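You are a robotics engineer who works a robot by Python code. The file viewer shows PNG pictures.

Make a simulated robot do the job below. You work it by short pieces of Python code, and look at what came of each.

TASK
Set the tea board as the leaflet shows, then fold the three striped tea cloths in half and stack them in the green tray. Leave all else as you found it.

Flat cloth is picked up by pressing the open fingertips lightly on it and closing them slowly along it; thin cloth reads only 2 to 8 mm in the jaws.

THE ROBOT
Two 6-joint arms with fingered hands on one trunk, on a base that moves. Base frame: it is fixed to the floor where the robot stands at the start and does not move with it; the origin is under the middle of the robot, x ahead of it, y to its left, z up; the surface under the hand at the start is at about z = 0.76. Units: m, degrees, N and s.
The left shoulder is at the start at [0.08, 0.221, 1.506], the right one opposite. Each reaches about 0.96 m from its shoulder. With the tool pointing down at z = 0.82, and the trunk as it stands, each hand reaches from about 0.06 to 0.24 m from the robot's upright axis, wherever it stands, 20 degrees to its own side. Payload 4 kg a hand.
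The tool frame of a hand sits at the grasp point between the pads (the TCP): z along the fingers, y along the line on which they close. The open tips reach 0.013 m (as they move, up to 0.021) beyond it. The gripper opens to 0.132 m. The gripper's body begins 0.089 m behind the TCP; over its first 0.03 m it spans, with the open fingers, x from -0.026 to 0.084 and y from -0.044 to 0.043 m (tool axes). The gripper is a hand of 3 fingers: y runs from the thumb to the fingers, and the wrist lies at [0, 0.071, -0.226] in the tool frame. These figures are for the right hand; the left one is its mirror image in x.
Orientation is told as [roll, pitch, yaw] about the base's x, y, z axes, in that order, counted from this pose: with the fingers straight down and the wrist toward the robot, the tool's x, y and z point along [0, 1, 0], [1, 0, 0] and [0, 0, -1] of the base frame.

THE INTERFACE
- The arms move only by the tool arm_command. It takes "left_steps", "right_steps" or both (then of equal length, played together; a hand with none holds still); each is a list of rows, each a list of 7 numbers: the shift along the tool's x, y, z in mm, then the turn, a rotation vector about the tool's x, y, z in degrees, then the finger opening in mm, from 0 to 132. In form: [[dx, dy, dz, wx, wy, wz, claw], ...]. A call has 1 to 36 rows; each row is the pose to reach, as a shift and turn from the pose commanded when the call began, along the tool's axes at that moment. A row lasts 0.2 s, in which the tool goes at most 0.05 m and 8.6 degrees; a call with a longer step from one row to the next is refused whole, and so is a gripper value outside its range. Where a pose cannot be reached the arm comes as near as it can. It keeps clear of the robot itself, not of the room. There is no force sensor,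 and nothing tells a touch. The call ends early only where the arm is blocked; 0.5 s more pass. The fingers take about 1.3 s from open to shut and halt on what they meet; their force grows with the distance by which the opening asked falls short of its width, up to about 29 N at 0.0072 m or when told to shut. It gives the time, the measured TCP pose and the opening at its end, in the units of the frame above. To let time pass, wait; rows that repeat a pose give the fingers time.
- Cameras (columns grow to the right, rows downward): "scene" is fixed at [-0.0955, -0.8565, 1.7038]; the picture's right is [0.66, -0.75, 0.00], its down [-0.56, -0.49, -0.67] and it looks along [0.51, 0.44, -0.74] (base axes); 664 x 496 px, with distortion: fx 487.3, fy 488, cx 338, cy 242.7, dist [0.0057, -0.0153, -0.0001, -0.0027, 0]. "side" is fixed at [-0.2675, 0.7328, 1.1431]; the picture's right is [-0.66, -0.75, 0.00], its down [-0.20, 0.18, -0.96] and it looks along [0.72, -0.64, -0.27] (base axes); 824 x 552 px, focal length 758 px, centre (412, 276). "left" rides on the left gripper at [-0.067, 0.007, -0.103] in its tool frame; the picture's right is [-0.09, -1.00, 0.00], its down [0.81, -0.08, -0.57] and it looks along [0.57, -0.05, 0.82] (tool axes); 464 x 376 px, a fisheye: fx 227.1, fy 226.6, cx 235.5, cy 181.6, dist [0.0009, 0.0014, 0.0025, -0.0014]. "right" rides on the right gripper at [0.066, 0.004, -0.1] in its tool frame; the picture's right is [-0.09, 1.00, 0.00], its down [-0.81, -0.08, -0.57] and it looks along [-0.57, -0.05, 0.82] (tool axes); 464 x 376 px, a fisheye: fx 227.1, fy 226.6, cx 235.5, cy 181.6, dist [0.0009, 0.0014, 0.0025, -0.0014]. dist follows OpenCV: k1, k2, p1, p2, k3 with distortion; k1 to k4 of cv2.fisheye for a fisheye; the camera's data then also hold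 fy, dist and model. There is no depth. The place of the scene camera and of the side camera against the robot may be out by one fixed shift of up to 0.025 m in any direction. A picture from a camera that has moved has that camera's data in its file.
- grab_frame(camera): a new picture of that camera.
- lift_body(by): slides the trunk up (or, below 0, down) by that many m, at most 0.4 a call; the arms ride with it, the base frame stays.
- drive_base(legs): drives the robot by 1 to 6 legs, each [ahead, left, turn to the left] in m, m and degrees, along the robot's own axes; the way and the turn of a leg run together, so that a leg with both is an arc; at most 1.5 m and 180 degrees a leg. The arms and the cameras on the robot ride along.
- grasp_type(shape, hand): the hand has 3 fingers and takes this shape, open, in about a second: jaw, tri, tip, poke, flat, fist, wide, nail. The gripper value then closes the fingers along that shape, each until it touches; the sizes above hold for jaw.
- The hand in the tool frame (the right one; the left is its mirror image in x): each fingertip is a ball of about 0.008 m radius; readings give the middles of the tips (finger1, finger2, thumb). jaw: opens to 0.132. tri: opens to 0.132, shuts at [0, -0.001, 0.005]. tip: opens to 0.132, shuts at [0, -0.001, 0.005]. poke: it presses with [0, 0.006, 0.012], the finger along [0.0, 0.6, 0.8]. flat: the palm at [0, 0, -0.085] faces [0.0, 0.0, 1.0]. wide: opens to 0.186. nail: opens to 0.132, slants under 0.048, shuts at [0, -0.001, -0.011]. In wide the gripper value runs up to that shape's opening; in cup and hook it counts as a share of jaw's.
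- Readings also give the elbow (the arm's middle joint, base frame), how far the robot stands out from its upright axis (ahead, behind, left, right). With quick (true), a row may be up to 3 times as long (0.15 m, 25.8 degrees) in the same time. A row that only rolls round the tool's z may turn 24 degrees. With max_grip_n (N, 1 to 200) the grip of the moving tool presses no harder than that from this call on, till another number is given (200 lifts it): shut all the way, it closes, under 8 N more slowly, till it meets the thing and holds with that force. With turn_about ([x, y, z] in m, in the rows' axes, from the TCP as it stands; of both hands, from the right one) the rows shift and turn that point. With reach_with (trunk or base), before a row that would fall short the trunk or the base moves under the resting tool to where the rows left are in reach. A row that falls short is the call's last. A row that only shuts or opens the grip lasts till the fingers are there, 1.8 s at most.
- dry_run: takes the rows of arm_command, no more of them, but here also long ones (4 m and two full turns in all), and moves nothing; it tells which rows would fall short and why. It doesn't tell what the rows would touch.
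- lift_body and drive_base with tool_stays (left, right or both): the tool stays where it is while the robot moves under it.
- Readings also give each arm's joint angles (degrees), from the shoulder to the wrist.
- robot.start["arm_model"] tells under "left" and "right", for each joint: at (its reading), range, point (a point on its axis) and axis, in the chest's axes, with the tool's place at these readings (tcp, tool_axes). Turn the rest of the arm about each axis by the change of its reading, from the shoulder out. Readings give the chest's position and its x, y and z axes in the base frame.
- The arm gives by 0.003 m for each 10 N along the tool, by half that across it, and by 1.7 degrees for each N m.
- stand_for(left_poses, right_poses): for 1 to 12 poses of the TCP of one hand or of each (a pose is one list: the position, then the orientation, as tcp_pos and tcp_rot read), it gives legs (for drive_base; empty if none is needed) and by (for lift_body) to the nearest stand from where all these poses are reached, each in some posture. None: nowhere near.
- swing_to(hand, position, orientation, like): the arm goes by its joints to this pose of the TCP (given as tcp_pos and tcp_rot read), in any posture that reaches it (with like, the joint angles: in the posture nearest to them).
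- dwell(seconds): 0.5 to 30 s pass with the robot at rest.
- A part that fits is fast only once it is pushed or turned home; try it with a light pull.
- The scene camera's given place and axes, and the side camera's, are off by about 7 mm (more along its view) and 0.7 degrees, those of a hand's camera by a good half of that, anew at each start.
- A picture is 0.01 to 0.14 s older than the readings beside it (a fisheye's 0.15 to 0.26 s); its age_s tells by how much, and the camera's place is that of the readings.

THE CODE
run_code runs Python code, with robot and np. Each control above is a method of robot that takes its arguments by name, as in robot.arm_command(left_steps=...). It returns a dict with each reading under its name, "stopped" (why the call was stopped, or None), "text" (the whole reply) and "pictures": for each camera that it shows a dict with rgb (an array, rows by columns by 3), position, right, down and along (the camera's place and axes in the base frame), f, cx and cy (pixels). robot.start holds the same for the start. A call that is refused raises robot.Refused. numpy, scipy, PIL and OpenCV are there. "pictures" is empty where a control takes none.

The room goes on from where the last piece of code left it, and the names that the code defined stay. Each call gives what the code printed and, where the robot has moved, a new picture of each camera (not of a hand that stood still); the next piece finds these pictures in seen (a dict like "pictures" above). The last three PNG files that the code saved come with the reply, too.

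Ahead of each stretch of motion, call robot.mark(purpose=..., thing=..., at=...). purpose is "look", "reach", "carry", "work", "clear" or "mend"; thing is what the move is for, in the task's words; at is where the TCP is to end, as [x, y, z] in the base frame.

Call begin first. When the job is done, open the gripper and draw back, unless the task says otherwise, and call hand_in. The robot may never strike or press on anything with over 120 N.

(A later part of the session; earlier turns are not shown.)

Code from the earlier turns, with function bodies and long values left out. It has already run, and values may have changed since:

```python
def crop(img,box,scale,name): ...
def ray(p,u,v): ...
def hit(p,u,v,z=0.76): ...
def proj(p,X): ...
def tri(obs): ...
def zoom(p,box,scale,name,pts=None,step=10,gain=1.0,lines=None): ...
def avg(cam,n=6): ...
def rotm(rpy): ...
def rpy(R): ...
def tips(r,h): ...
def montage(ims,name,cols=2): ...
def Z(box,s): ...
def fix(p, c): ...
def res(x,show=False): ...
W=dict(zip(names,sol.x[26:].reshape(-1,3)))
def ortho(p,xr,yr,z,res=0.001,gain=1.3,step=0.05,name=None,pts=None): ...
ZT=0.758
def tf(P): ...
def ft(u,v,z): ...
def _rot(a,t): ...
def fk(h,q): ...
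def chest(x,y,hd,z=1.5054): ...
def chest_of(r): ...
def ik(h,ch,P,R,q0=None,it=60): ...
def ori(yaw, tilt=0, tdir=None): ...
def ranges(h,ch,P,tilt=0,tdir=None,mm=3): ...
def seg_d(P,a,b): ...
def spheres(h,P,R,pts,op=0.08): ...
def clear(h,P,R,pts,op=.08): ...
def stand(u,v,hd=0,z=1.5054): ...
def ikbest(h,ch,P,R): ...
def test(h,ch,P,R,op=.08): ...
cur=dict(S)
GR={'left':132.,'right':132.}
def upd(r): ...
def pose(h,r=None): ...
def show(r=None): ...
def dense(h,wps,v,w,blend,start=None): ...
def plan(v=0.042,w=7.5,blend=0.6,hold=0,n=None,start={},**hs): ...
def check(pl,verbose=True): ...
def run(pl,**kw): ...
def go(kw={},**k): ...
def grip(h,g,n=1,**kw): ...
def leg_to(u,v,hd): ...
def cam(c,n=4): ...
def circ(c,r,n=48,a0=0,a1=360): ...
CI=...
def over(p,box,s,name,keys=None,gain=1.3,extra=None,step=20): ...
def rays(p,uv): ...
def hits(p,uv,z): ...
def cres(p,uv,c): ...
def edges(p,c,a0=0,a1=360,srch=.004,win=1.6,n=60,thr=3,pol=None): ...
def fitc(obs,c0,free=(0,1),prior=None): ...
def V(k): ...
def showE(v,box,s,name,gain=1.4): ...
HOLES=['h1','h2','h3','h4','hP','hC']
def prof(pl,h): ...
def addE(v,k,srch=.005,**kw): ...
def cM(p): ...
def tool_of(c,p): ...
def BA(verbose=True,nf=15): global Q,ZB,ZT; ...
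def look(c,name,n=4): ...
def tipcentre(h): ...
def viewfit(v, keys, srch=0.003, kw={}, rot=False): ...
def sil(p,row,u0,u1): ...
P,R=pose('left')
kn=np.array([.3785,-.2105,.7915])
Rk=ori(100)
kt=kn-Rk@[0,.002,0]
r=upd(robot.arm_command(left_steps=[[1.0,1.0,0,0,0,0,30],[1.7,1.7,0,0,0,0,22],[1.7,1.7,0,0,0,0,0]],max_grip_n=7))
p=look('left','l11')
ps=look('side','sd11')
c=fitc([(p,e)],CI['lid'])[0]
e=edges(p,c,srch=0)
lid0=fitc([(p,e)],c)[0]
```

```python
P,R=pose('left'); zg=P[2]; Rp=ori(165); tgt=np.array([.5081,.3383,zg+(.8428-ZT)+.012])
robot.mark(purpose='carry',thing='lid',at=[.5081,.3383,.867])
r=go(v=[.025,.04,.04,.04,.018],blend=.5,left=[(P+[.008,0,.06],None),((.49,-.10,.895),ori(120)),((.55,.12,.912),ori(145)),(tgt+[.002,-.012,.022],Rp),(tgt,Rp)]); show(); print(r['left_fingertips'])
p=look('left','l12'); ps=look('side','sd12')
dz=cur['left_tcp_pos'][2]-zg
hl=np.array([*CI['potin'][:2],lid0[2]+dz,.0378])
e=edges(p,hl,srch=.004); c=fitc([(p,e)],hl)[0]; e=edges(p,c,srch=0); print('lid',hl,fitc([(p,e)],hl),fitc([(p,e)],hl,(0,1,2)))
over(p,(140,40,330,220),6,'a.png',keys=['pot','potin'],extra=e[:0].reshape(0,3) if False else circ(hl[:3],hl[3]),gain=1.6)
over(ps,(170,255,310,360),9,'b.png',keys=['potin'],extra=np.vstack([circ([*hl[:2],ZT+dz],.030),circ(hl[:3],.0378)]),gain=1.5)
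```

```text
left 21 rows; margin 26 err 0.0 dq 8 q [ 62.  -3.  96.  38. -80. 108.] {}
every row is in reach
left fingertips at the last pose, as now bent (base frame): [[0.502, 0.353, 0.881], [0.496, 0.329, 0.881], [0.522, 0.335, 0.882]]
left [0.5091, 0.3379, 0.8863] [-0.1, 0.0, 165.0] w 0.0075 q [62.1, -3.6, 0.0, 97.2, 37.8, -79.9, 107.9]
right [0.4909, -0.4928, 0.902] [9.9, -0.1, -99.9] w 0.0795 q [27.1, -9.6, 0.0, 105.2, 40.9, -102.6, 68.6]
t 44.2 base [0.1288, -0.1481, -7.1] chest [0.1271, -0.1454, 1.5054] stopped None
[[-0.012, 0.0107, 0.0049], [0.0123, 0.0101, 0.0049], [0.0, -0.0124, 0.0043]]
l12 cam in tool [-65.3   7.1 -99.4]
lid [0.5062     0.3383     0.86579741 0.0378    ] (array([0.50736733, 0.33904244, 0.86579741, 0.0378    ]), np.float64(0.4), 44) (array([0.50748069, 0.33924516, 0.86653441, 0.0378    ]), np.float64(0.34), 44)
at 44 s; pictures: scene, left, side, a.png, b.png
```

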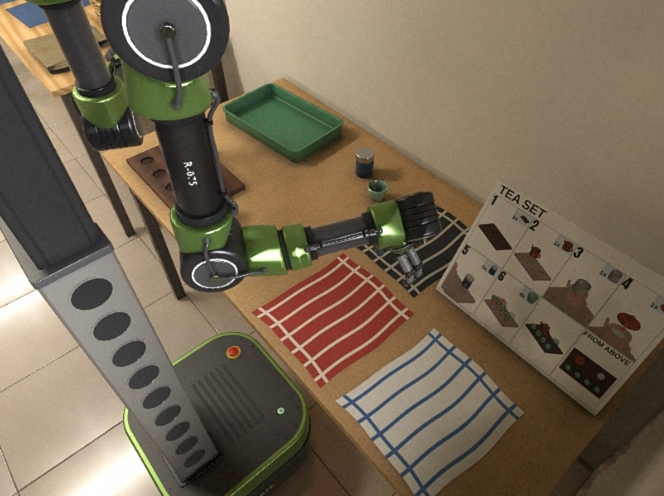

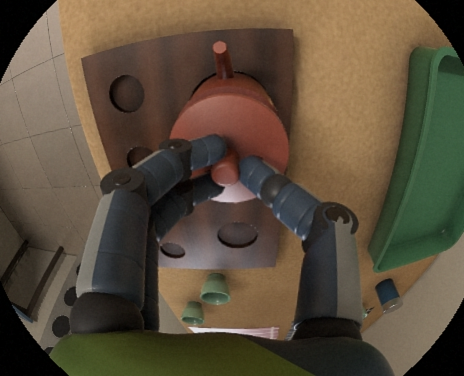

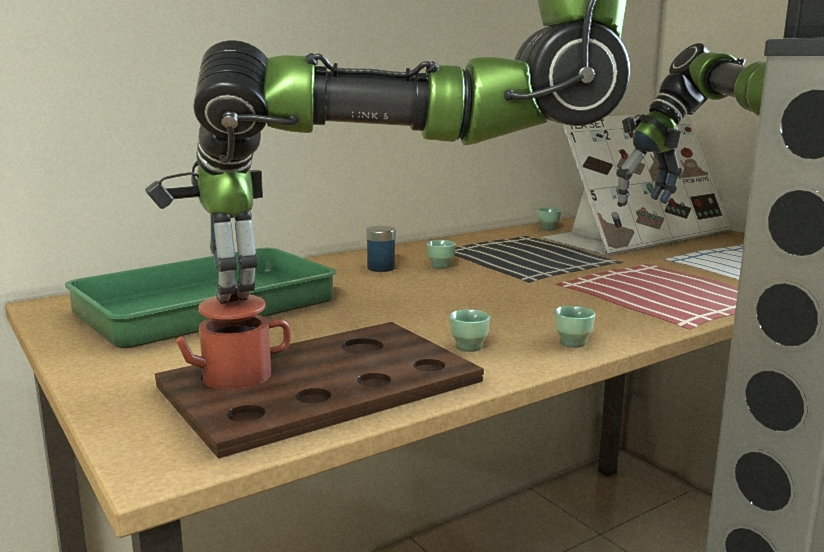

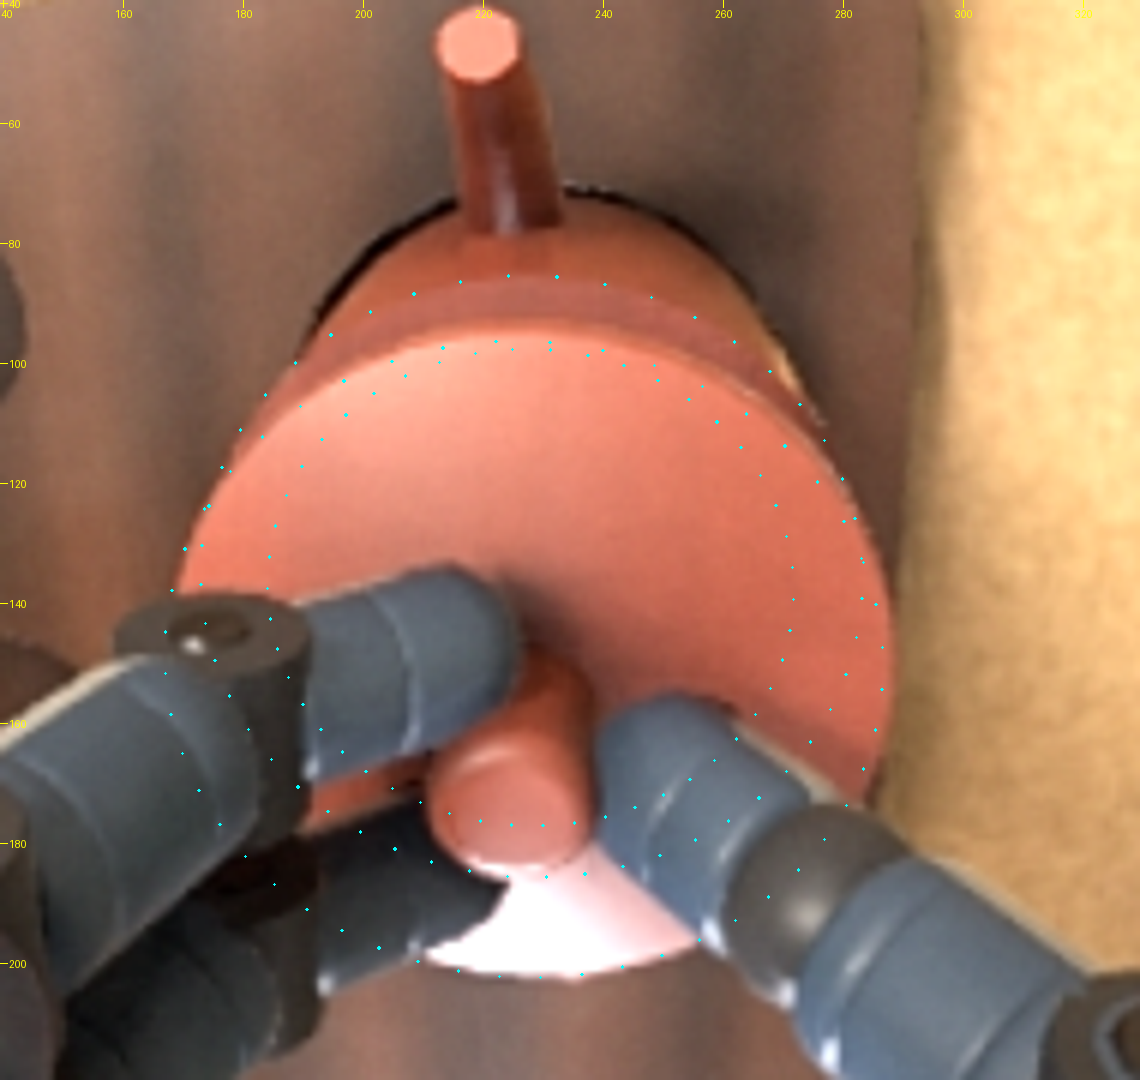

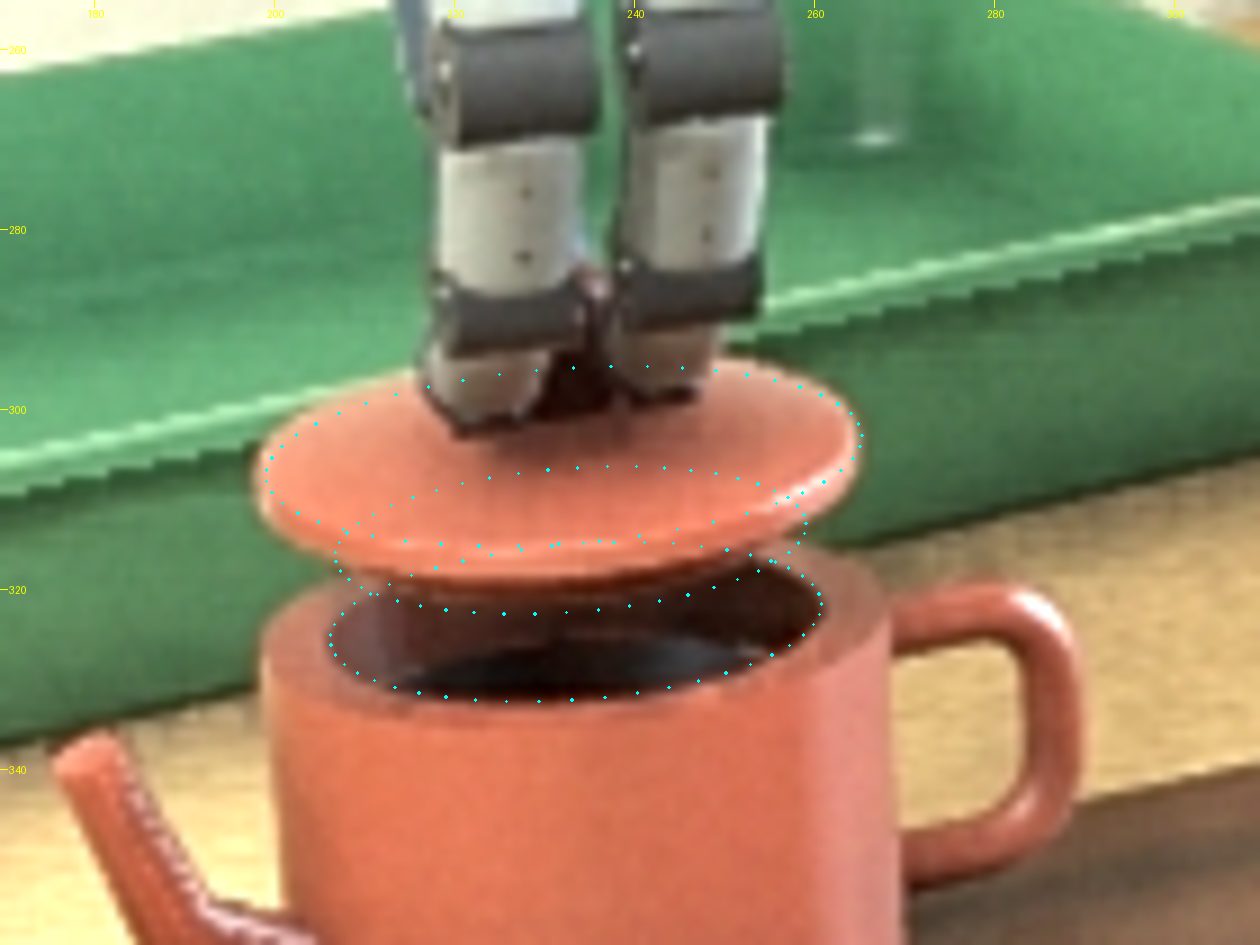

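```python
P,R=pose('left'); T_=np.array([P[0]-.0006,P[1]-.0003,.8668])
r=go(v=[.008,.007],blend=.3,left=[(T_+[0,0,.012],R),(T_,None)]); show(); print(r['left_fingertips'])
ps=look('side','sd13'); hl[2]=lid0[2]+cur['left_tcp_pos'][2]-zg; over(ps,(170,280,310,400),8,'b.png',keys=['hP'],extra=circ(hl[:3],.0378),gain=1.5)
```

```text
left 5 rows; margin 36 err 0.0 dq 1 q [ 62.  -3.  93.  38. -77. 106.] {}
every row is in reach
left fingertips at the last pose, as now bent (base frame): [[0.501, 0.352, 0.862], [0.496, 0.329, 0.862], [0.52, 0.335, 0.863]]
left [0.5086, 0.3377, 0.8664] [-0.1, 0.0, 165.0] w 0.0075 q [62.2, -3.4, 0.0, 93.7, 38.2, -77.3, 105.8]
right [0.4909, -0.4928, 0.902] [9.9, -0.1, -99.9] w 0.0795 q [27.1, -9.6, 0.0, 105.2, 40.9, -102.6, 68.6]
t 45.5 base [0.1288, -0.1481, -7.1] chest [0.1271, -0.1454, 1.5054] stopped None
[[-0.012, 0.0107, 0.0049], [0.0123, 0.0101, 0.0049], [0.0, -0.0124, 0.0043]]
at 45 s; pictures: scene, left, side, b.png
```

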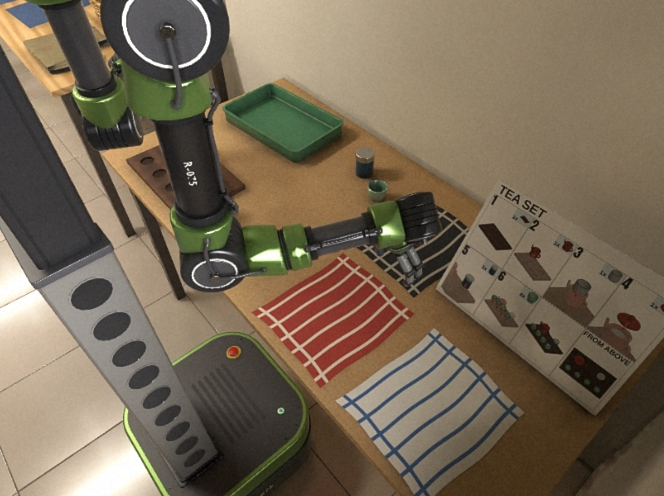

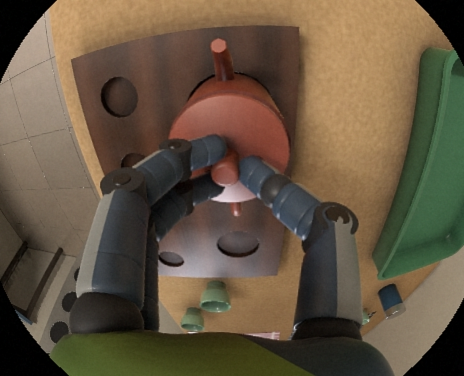

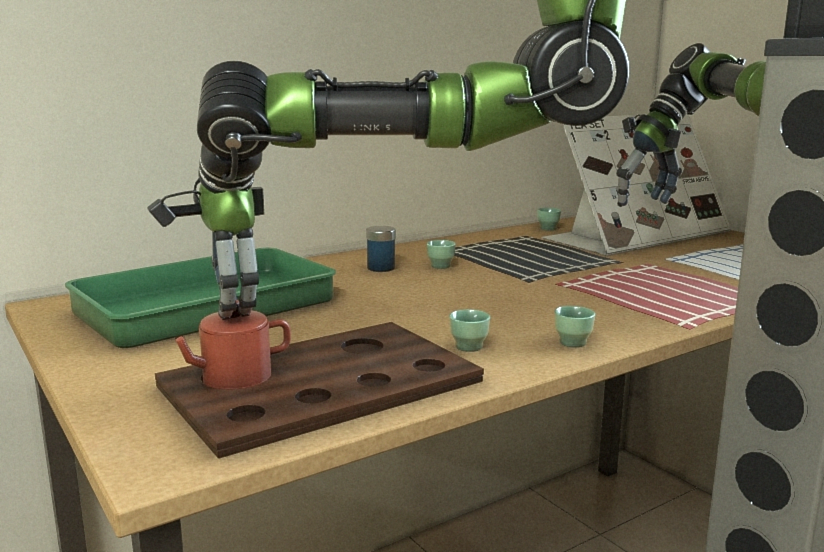

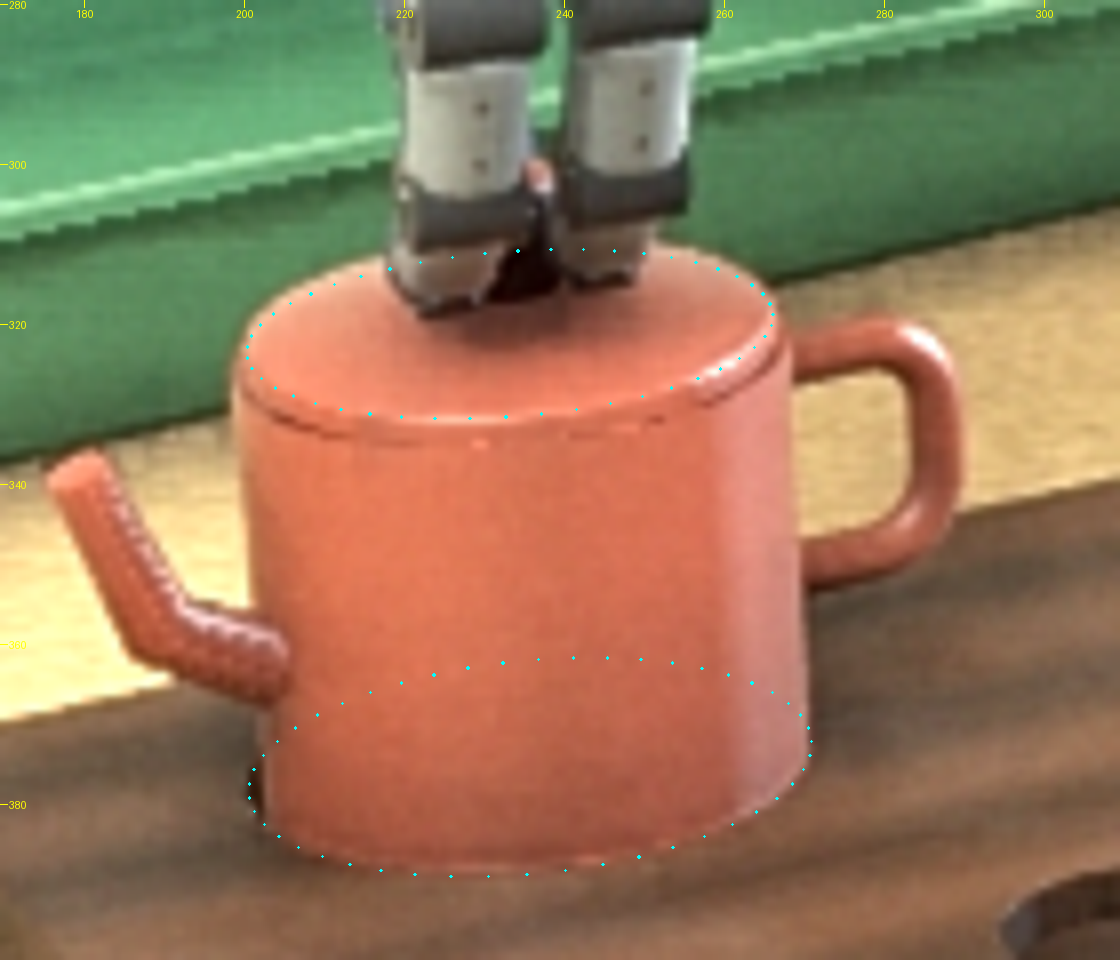

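```python
P,R=pose('left'); GR['left']=8.
robot.mark(purpose='clear',thing='lid',at=[float(P[0]),float(P[1]),.91])
r=upd(robot.arm_command(left_steps=[[0,0,0,0,0,0,g] for g in (14,32)])); GR['left']=32.
cad=np.array([.8208,-.1402,.814]); Rk=ori(138)
robot.mark(purpose='reach',thing='tea caddy',at=cad.tolist())
r=go(v=[.03,.042,.042,.025],blend=.5,left=[(P+[0,0,.045],None,40),(P+[.08,-.12,.055],ori(160),60),(cad+[-.004,.006,.08],Rk,80),(cad,Rk,80)]); show()
p=look('left','l14'); ps=look('side','sd14')
e=edges(p,CI['cad'],srch=.005); c=fitc([(p,e)],CI['cad'])[0]; e=edges(p,c,srch=0); print(fitc([(p,e)],c,(0,1,3)))
zoom(p,(120,70,350,270),5,'a.png',e,step=20,gain=1.5)
zoom(ps,(170,280,310,400),8,'b.png',gain=1.5)
```

```text
left 21 rows; margin 6 err 0.0055 dq 17 q [ -9.  46.   8.  44. -23. 118.] {}
left hand would fall short: row 21 (row 21: the arm is stretched; short by 0.004 m and 0.0 degrees; the last pose is in reach with the trunk moved by -0.1 m; with reach_with the robot looks for a place from which the rows are in reach)
left fingertips at the last pose, as now bent (base frame): [[0.81, -0.116, 0.81], [0.794, -0.134, 0.811], [0.838, -0.158, 0.812]]
Traceback (most recent call last):
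  File "code43", line 7, in <module>
    r=go(v=[.03,.042,.042,.025],blend=.5,left=[(P+[0,0,.045],None,40),(P+[.08,-.12,.055],ori(160),60),(cad+[-.004,.006,.08],Rk,80),(cad,Rk,80)]); show()
  File "code16", line 61, in go
    if not check(pl): raise RuntimeError('not in reach')
                      ^^^^^^^^^^^^^^^^^^^^^^^^^^^^^^^^^^
RuntimeError: not in reach
at 47 s; pictures: scene, left, side
```

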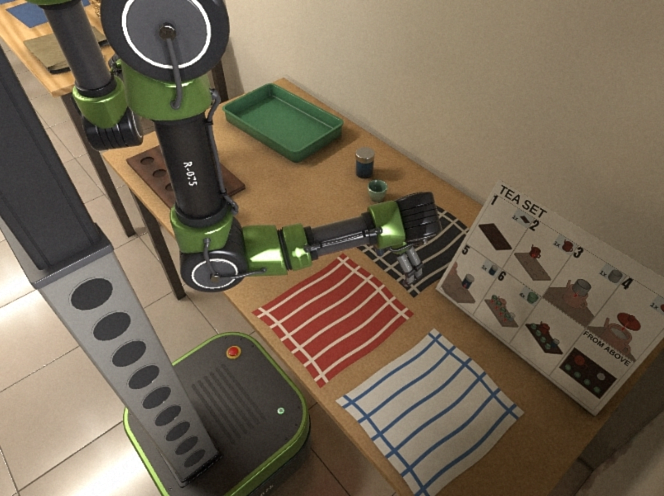

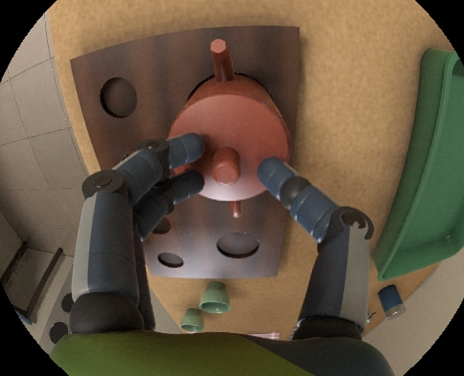

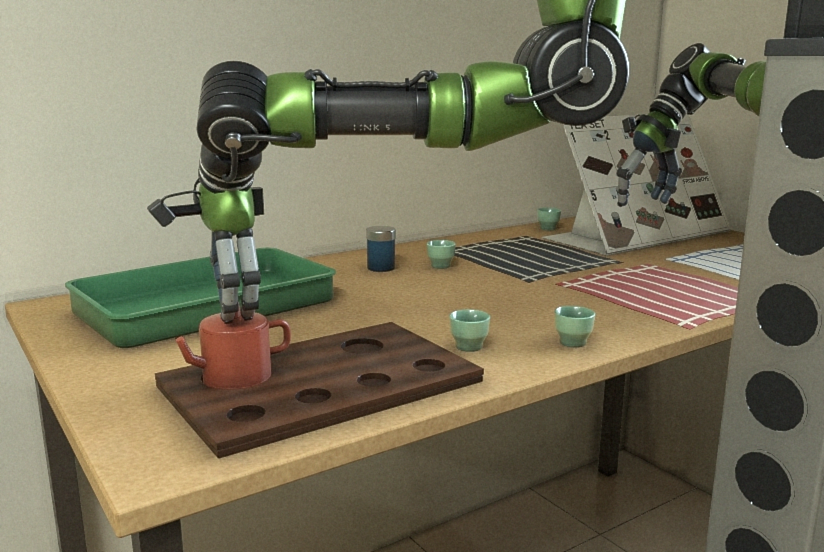

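```python
P,R=pose('left')
r=go(v=[.03,.042,.042,.03],blend=.5,left=[(P+[0,0,.045],None,40),(P+[.08,-.12,.055],ori(160),60),(cad+[-.02,.03,.085],Rk,80),(cad+[0,0,.068],Rk,80)]); show()
p=look('left','l14')
e=edges(p,CI['cad'],srch=.005); c=fitc([(p,e)],CI['cad'])[0]; e=edges(p,c,srch=0); print(fitc([(p,e)],c,(0,1,3)))
zoom(p,(120,40,350,240),5,'a.png',e,step=20,gain=1.5)
```

```text
left 18 rows; margin 28 err 0.0 dq 9 q [ -9.  32.  47.  24. -45. 142.] {}
every row is in reach
left fingertips at the last pose, as now bent (base frame): [[0.81, -0.116, 0.878], [0.794, -0.134, 0.879], [0.838, -0.158, 0.88]]
left [0.8195, -0.1409, 0.8834] [0.2, 0.0, 137.9] w 0.0801 q [-8.9, 30.5, 0.0, 50.6, 23.0, -46.3, 143.4]
right [0.4907, -0.4935, 0.9018] [9.9, -0.1, -99.9] w 0.0795 q [27.3, -9.8, 0.0, 105.4, 40.9, -102.7, 68.5]
t 51.8 base [0.1288, -0.1481, -7.1] chest [0.1286, -0.1469, 1.5054] stopped None
l14 cam in tool [-63.1   7.1 -97.7]
(array([ 0.81939678, -0.13904837,  0.83636892,  0.02790355]), np.float64(0.24), 42)
at 52 s; pictures: scene, left, side, a.png
```

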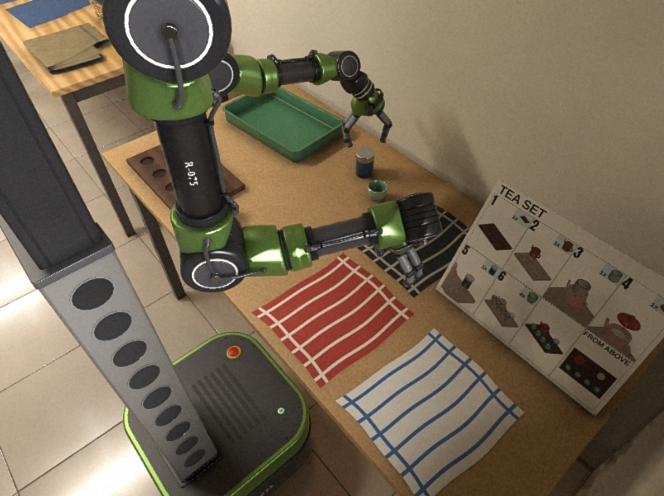

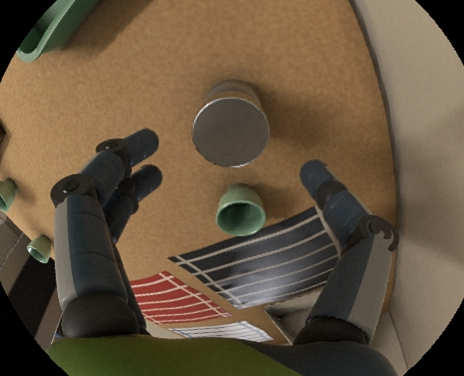

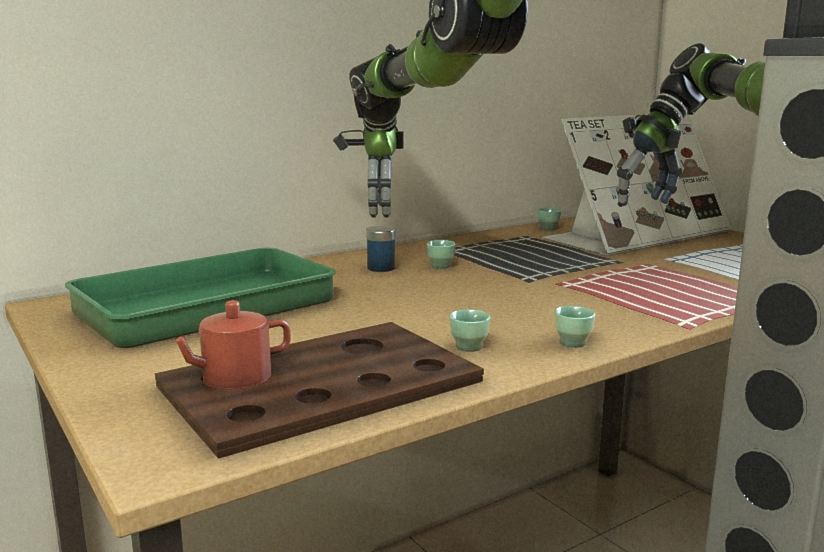

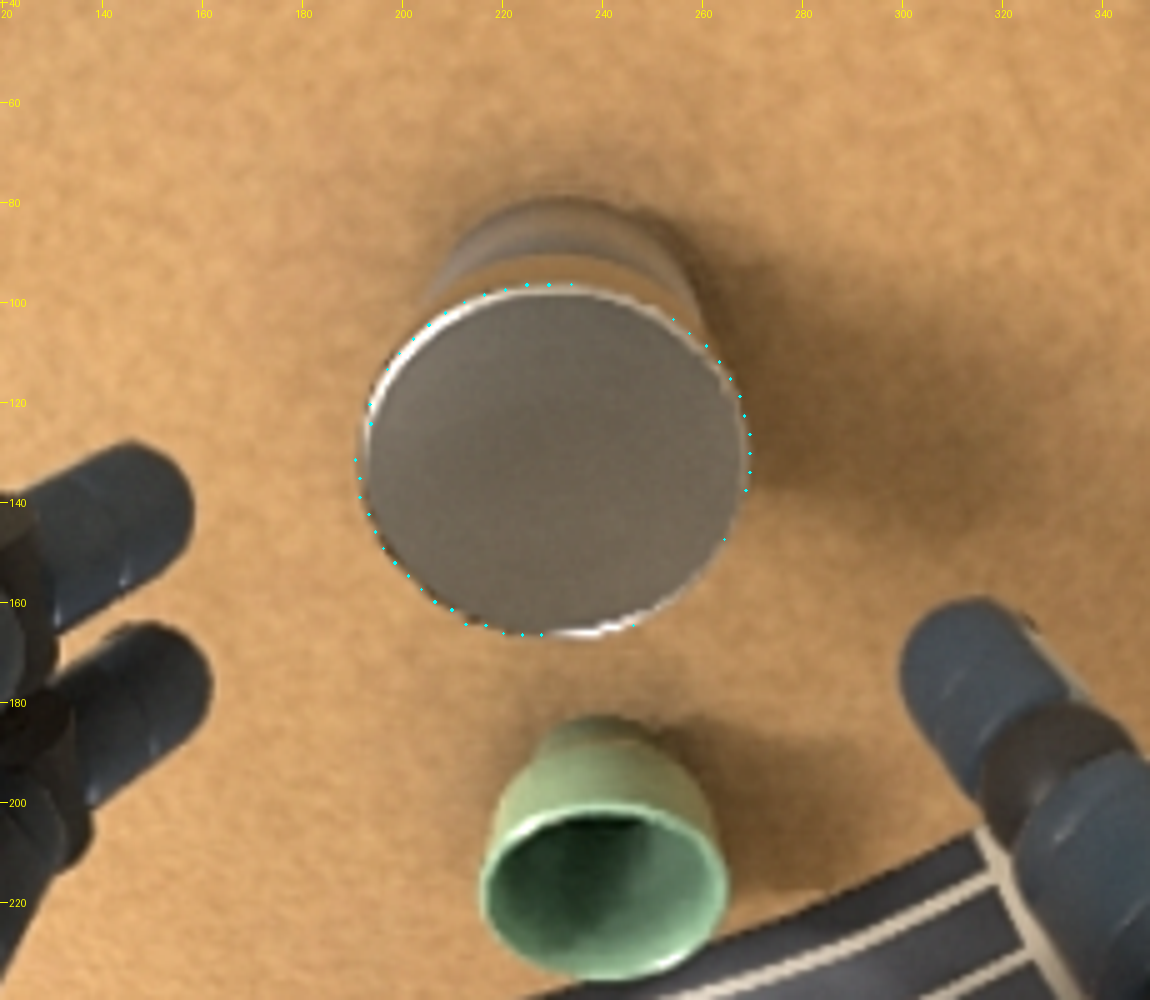

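```python
cc=np.array([*W['cupC'],.0262]); e=edges(p,cc,srch=.005); c=fitc([(p,e)],cc)[0]; e=edges(p,c,srch=0); print('cupC',fitc([(p,e)],c,(0,1,3)))
r=upd(robot.lift_body(by=-0.07)); show()
r=grip('left',0,max_grip_n=12); show(); print(r['left_fingertips'],tipcentre('left'))
p=look('left','l15')
e=edges(p,CI['cad'],srch=.005); c=fitc([(p,e)],CI['cad'])[0]; e=edges(p,c,srch=0); print(fitc([(p,e)],c,(0,1,3))); cad0=fitc([(p,e)],c,(0,1,3))[0]
zoom(p,(120,70,350,270),5,'a.png',e,step=20,gain=1.5)
```

```text
cupC (array([ 0.75682159, -0.23761426,  0.805365  ,  0.0263077 ]), np.float64(0.21), 55)
left [0.8199, -0.1405, 0.8134] [0.2, 0.0, 137.9] w 0.0801 q [-8.9, 30.6, 0.0, 50.4, 23.1, -46.2, 143.2]
right [0.4905, -0.4932, 0.8328] [9.9, -0.1, -99.9] w 0.0795 q [27.2, -9.8, 0.0, 105.6, 40.9, -102.8, 68.6]
t 53.3 base [0.1288, -0.1481, -7.1] chest [0.1283, -0.1468, 1.4354] stopped None
left [0.82, -0.1406, 0.813] [0.2, -0.1, 137.9] w 0.0477 q [-8.9, 30.6, 0.0, 50.3, 23.1, -46.2, 143.2]
right [0.4908, -0.4933, 0.8323] [9.9, -0.1, -99.9] w 0.0795 q [27.2, -9.8, 0.0, 105.5, 40.9, -102.7, 68.6]
t 55.1 base [0.1288, -0.1481, -7.1] chest [0.1286, -0.1469, 1.4354] stopped None
[[-0.0121, 0.0325, 0.0052], [0.0127, 0.0316, 0.0058], [0.0002, -0.0319, 0.0043]] (array([-0.00081664,  0.00128044]), np.float64(0.03319601145578402))
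l15 cam in tool [-63.2   7.3 -97.6]
(array([ 0.82003781, -0.14000167,  0.83636892,  0.02795184]), np.float64(0.35), 58)
at 55 s; pictures: scene, right, left, side, a.png
```

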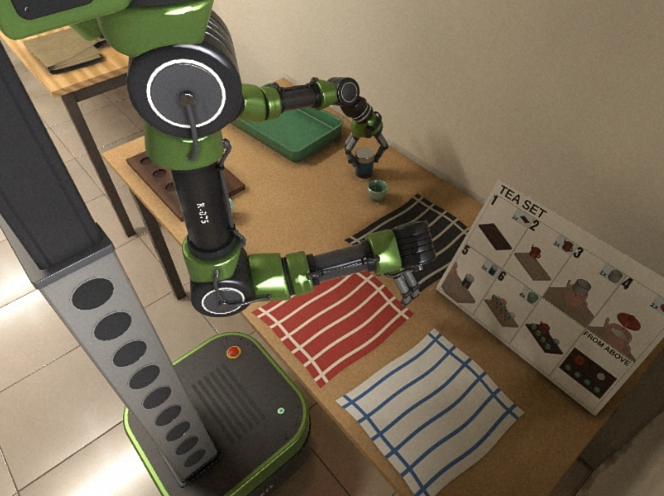

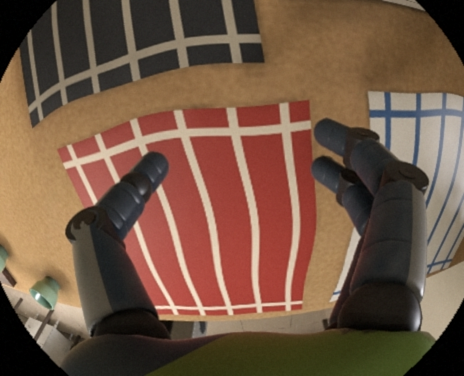

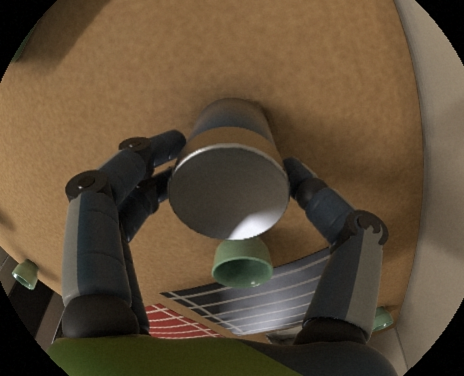

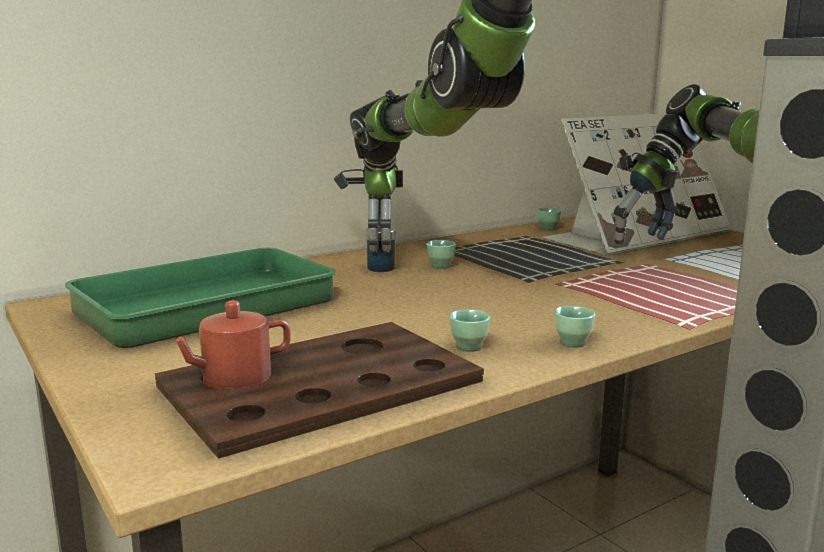

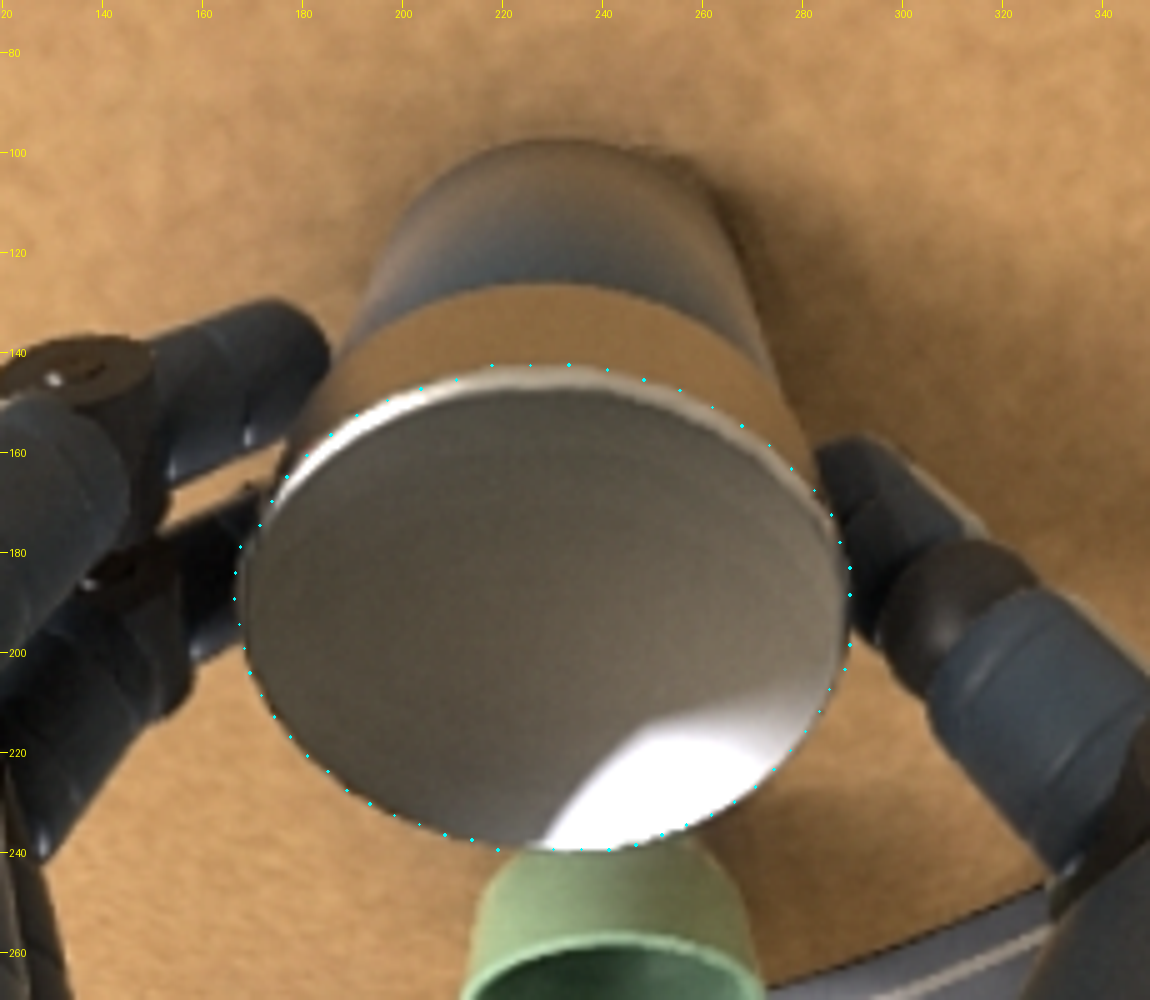

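```python
P,R=pose('left'); zg=P[2]; off=np.array([-.0006,.001,0]); Rp=ori(142); tgt=CI['hC'][:3]-Rp@off; tgt[2]=zg+(ZB-ZT)+.012
robot.mark(purpose='carry',thing='tea caddy',at=[float(tgt[0]),float(tgt[1]),float(zg+.011)])
r=go(v=[.03,.042,.042,.02],blend=.5,left=[(P+[-.015,.005,.06],None),((.66,-.02,.89),ori(140)),(tgt+[.012,-.01,.028],Rp),(tgt,Rp)]); show(); print(tipcentre('left'))
p=look('left','l16'); ps=look('side','sd16')
dz=cur['left_tcp_pos'][2]-zg
hc=np.array([*CI['hC'][:2],cad0[2]+dz,cad0[3]])
e=edges(p,hc,srch=.004); c=fitc([(p,e)],hc)[0]; e=edges(p,c,srch=0); print('top',hc,fitc([(p,e)],hc),fitc([(p,e)],hc,(0,1,2)))
hb=np.array([*hc[:2],ZT+dz+.001,.0266])
over(p,(40,20,400,300),4,'a.png',keys=HOLES,extra=np.vstack([circ(hc[:3],hc[3]),circ(hb[:3],hb[3])]),gain=1.6)
over(ps,(315,255,410,365),10,'b.png',keys=['hC'],extra=np.vstack([circ(hb[:3],hb[3]),circ(hc[:3],hc[3])]),gain=1.5)
```

```text
left 16 rows; margin 23 err 0.0 dq 10 q [ 44. -21. 117.  39. -85. 106.] {}
every row is in reach
left fingertips at the last pose, as now bent (base frame): [[0.466, 0.194, 0.838], [0.452, 0.175, 0.838], [0.51, 0.145, 0.839]]
left [0.4842, 0.1647, 0.8426] [-0.2, 0.2, 141.7] w 0.0474 q [44.3, -21.4, 0.0, 117.0, 38.8, -84.7, 104.8]
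right [0.4907, -0.493, 0.8325] [9.9, -0.1, -99.9] w 0.0795 q [27.1, -9.6, 0.0, 105.3, 40.9, -102.6, 68.6]
t 58.8 base [0.1288, -0.1481, -7.1] chest [0.1266, -0.1461, 1.4354] stopped None
(array([0.00035   , 0.00151725]), np.float64(0.03251913595709413))
l16 cam in tool [-65.2   7.8 -99.4]
top [0.48414697 0.16551305 0.86596892 0.02795184] (array([0.48303821, 0.16662213, 0.86596892, 0.02795184]), np.float64(0.38), 57) (array([0.48298717, 0.16655505, 0.86580362, 0.02795184]), np.float64(0.38), 57)
at 59 s; pictures: scene, left, side, a.png, b.png
```

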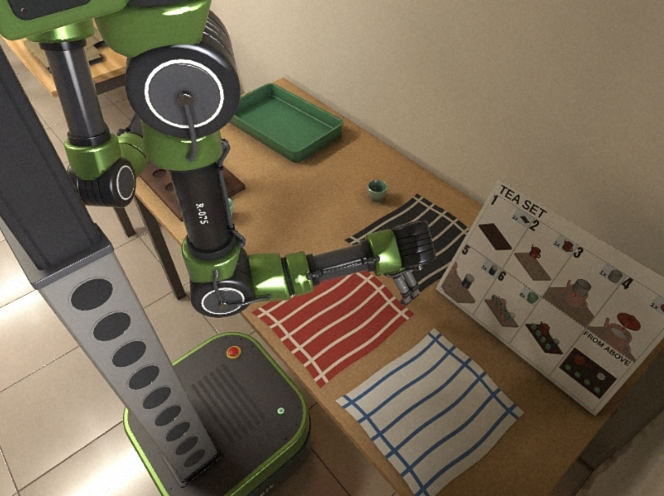

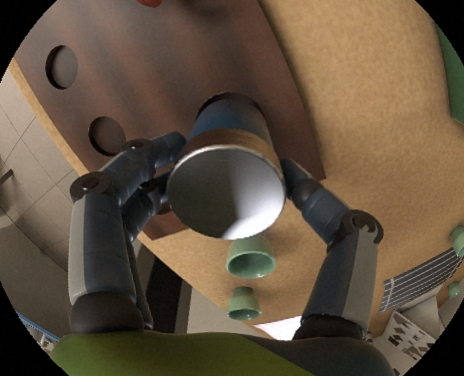

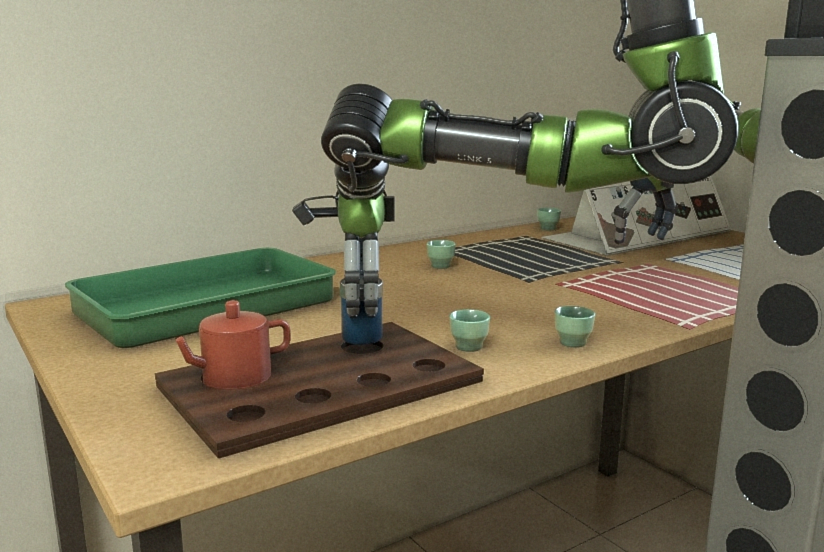

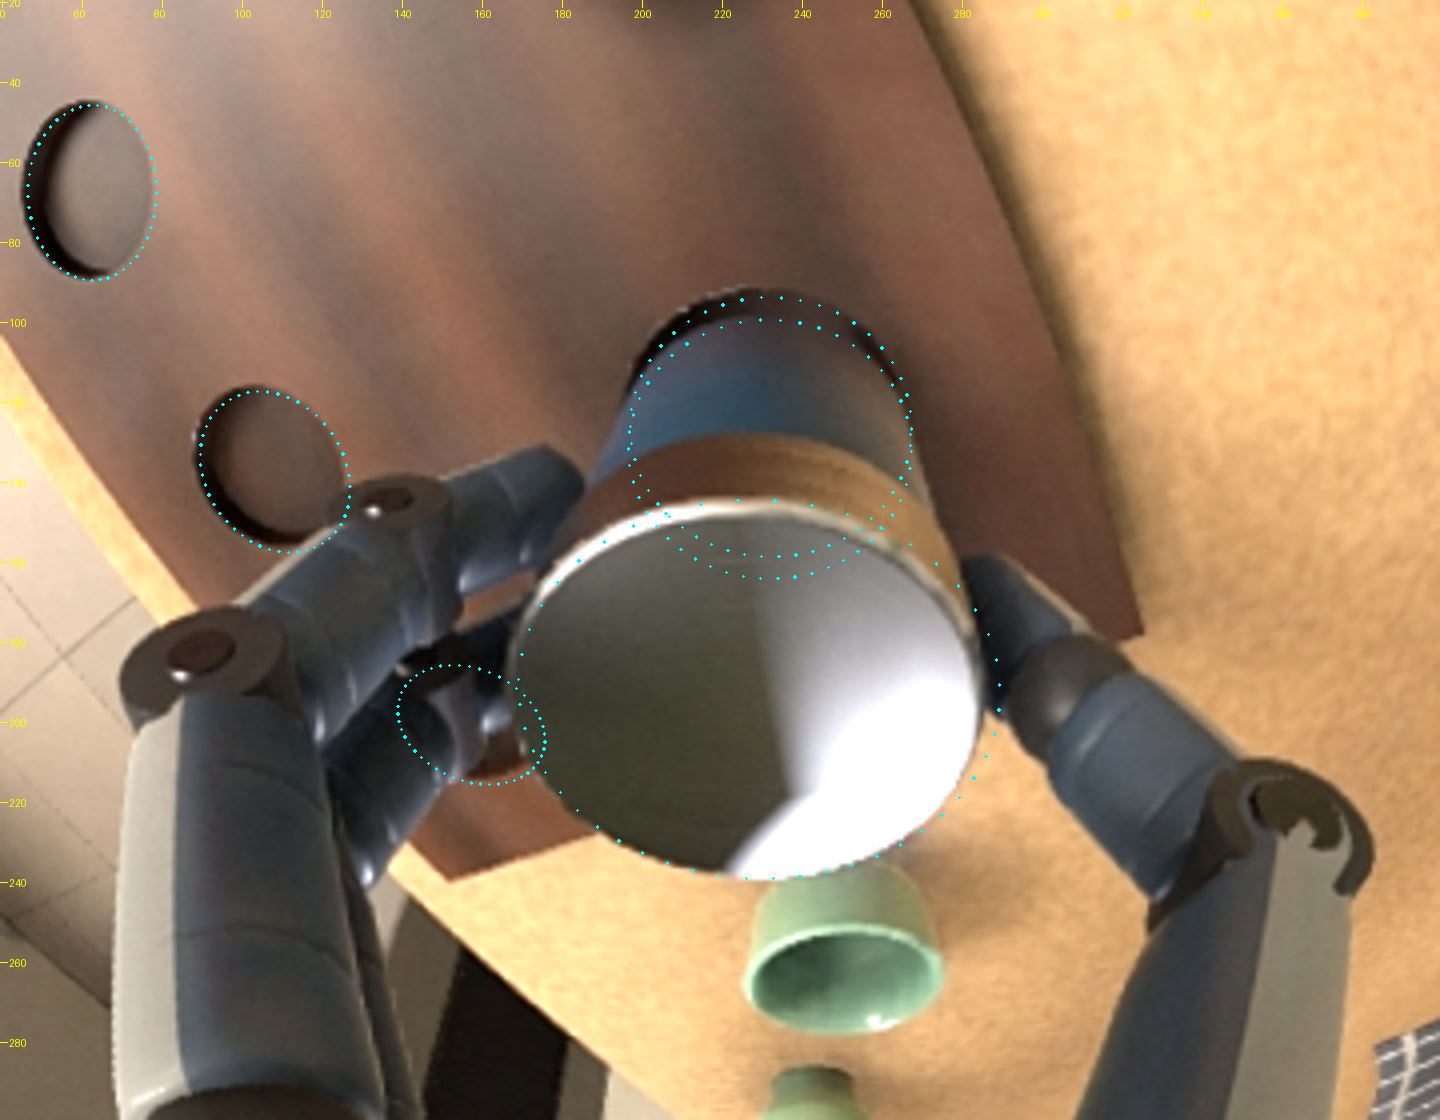

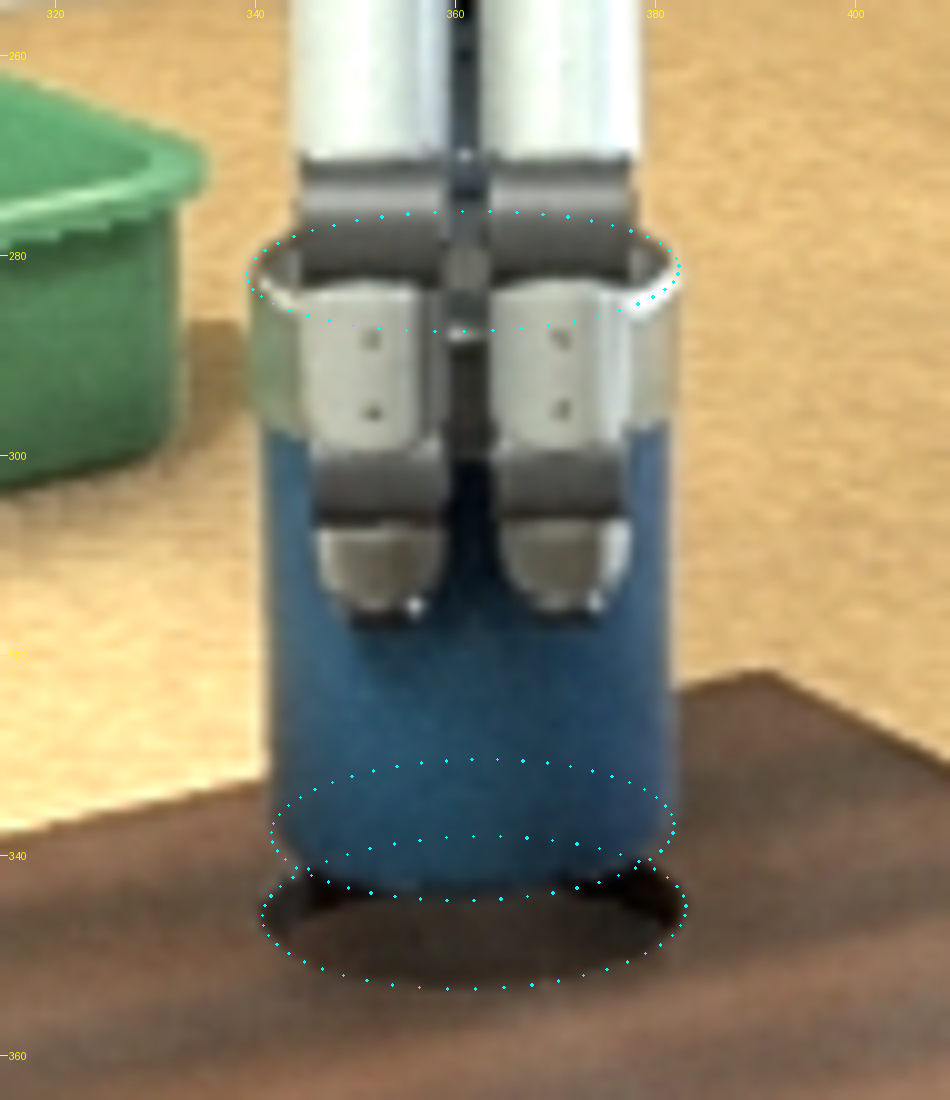

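```python
e1=edges(p,CI['hC'],a0=-10,a1=115,srch=.003,pol=[1,1,1]); c1=fitc([(p,e1)],CI['hC'])[0]; print('hole',(c1-CI['hC'])[:2]*1000)
q=viewfit('l16',['h1','h2']); ct=fitc([(p,e)],hc)[0]; d=c1[:2]-ct[:2]; print(d*1000)
d=np.clip(d,-.0015,.0015)*.7
P,R=pose('left'); T_=np.array([P[0]+d[0],P[1]+d[1],zg+.0106])
r=go(v=[.008,.007],blend=.3,left=[(T_+[0,0,.012],ori(142)),(T_,None)]); show(); print(tipcentre('left'))
ps=look('side','sd17'); hc[2]=cad0[2]+cur['left_tcp_pos'][2]-zg; over(ps,(315,265,410,365),9,'b.png',keys=['hC'],extra=circ(hc[:3],hc[3]),gain=1.7)
```

```text
hole [-0.34248564  2.15132273]
numpy/_core/fromnumeric.py:3860: RuntimeWarning: Mean of empty slice.
  return _methods._mean(a, axis=axis, dtype=dtype,
numpy/_core/_methods.py:144: RuntimeWarning: invalid value encountered in scalar divide
  ret = ret.dtype.type(ret / rcount)
   h1 [0. 0.] nan 0
   h2 [-0.4  1.5] 0.22 60
  view shift [-1.  -0.5 -1.9] [-0.01  0.    0.  ]
[0.76627365 1.04224456]
left 5 rows; margin 31 err 0.0 dq 1 q [ 44. -21. 113.  39. -82. 104.] {}
every row is in reach
left fingertips at the last pose, as now bent (base frame): [[0.467, 0.194, 0.819], [0.452, 0.175, 0.819], [0.509, 0.146, 0.82]]
left [0.4844, 0.1654, 0.8244] [0.4, 0.0, 142.2] w 0.0474 q [44.3, -21.0, 0.0, 113.7, 38.9, -82.7, 103.7]
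right [0.4907, -0.4929, 0.8325] [9.9, -0.1, -99.9] w 0.0795 q [27.1, -9.6, 0.0, 105.3, 40.9, -102.6, 68.6]
t 60.0 base [0.1288, -0.1481, -7.1] chest [0.1267, -0.1461, 1.4354] stopped None
(array([0.00035   , 0.00151725]), np.float64(0.03251913595709413))
at 60 s; pictures: scene, left, side, b.png
```

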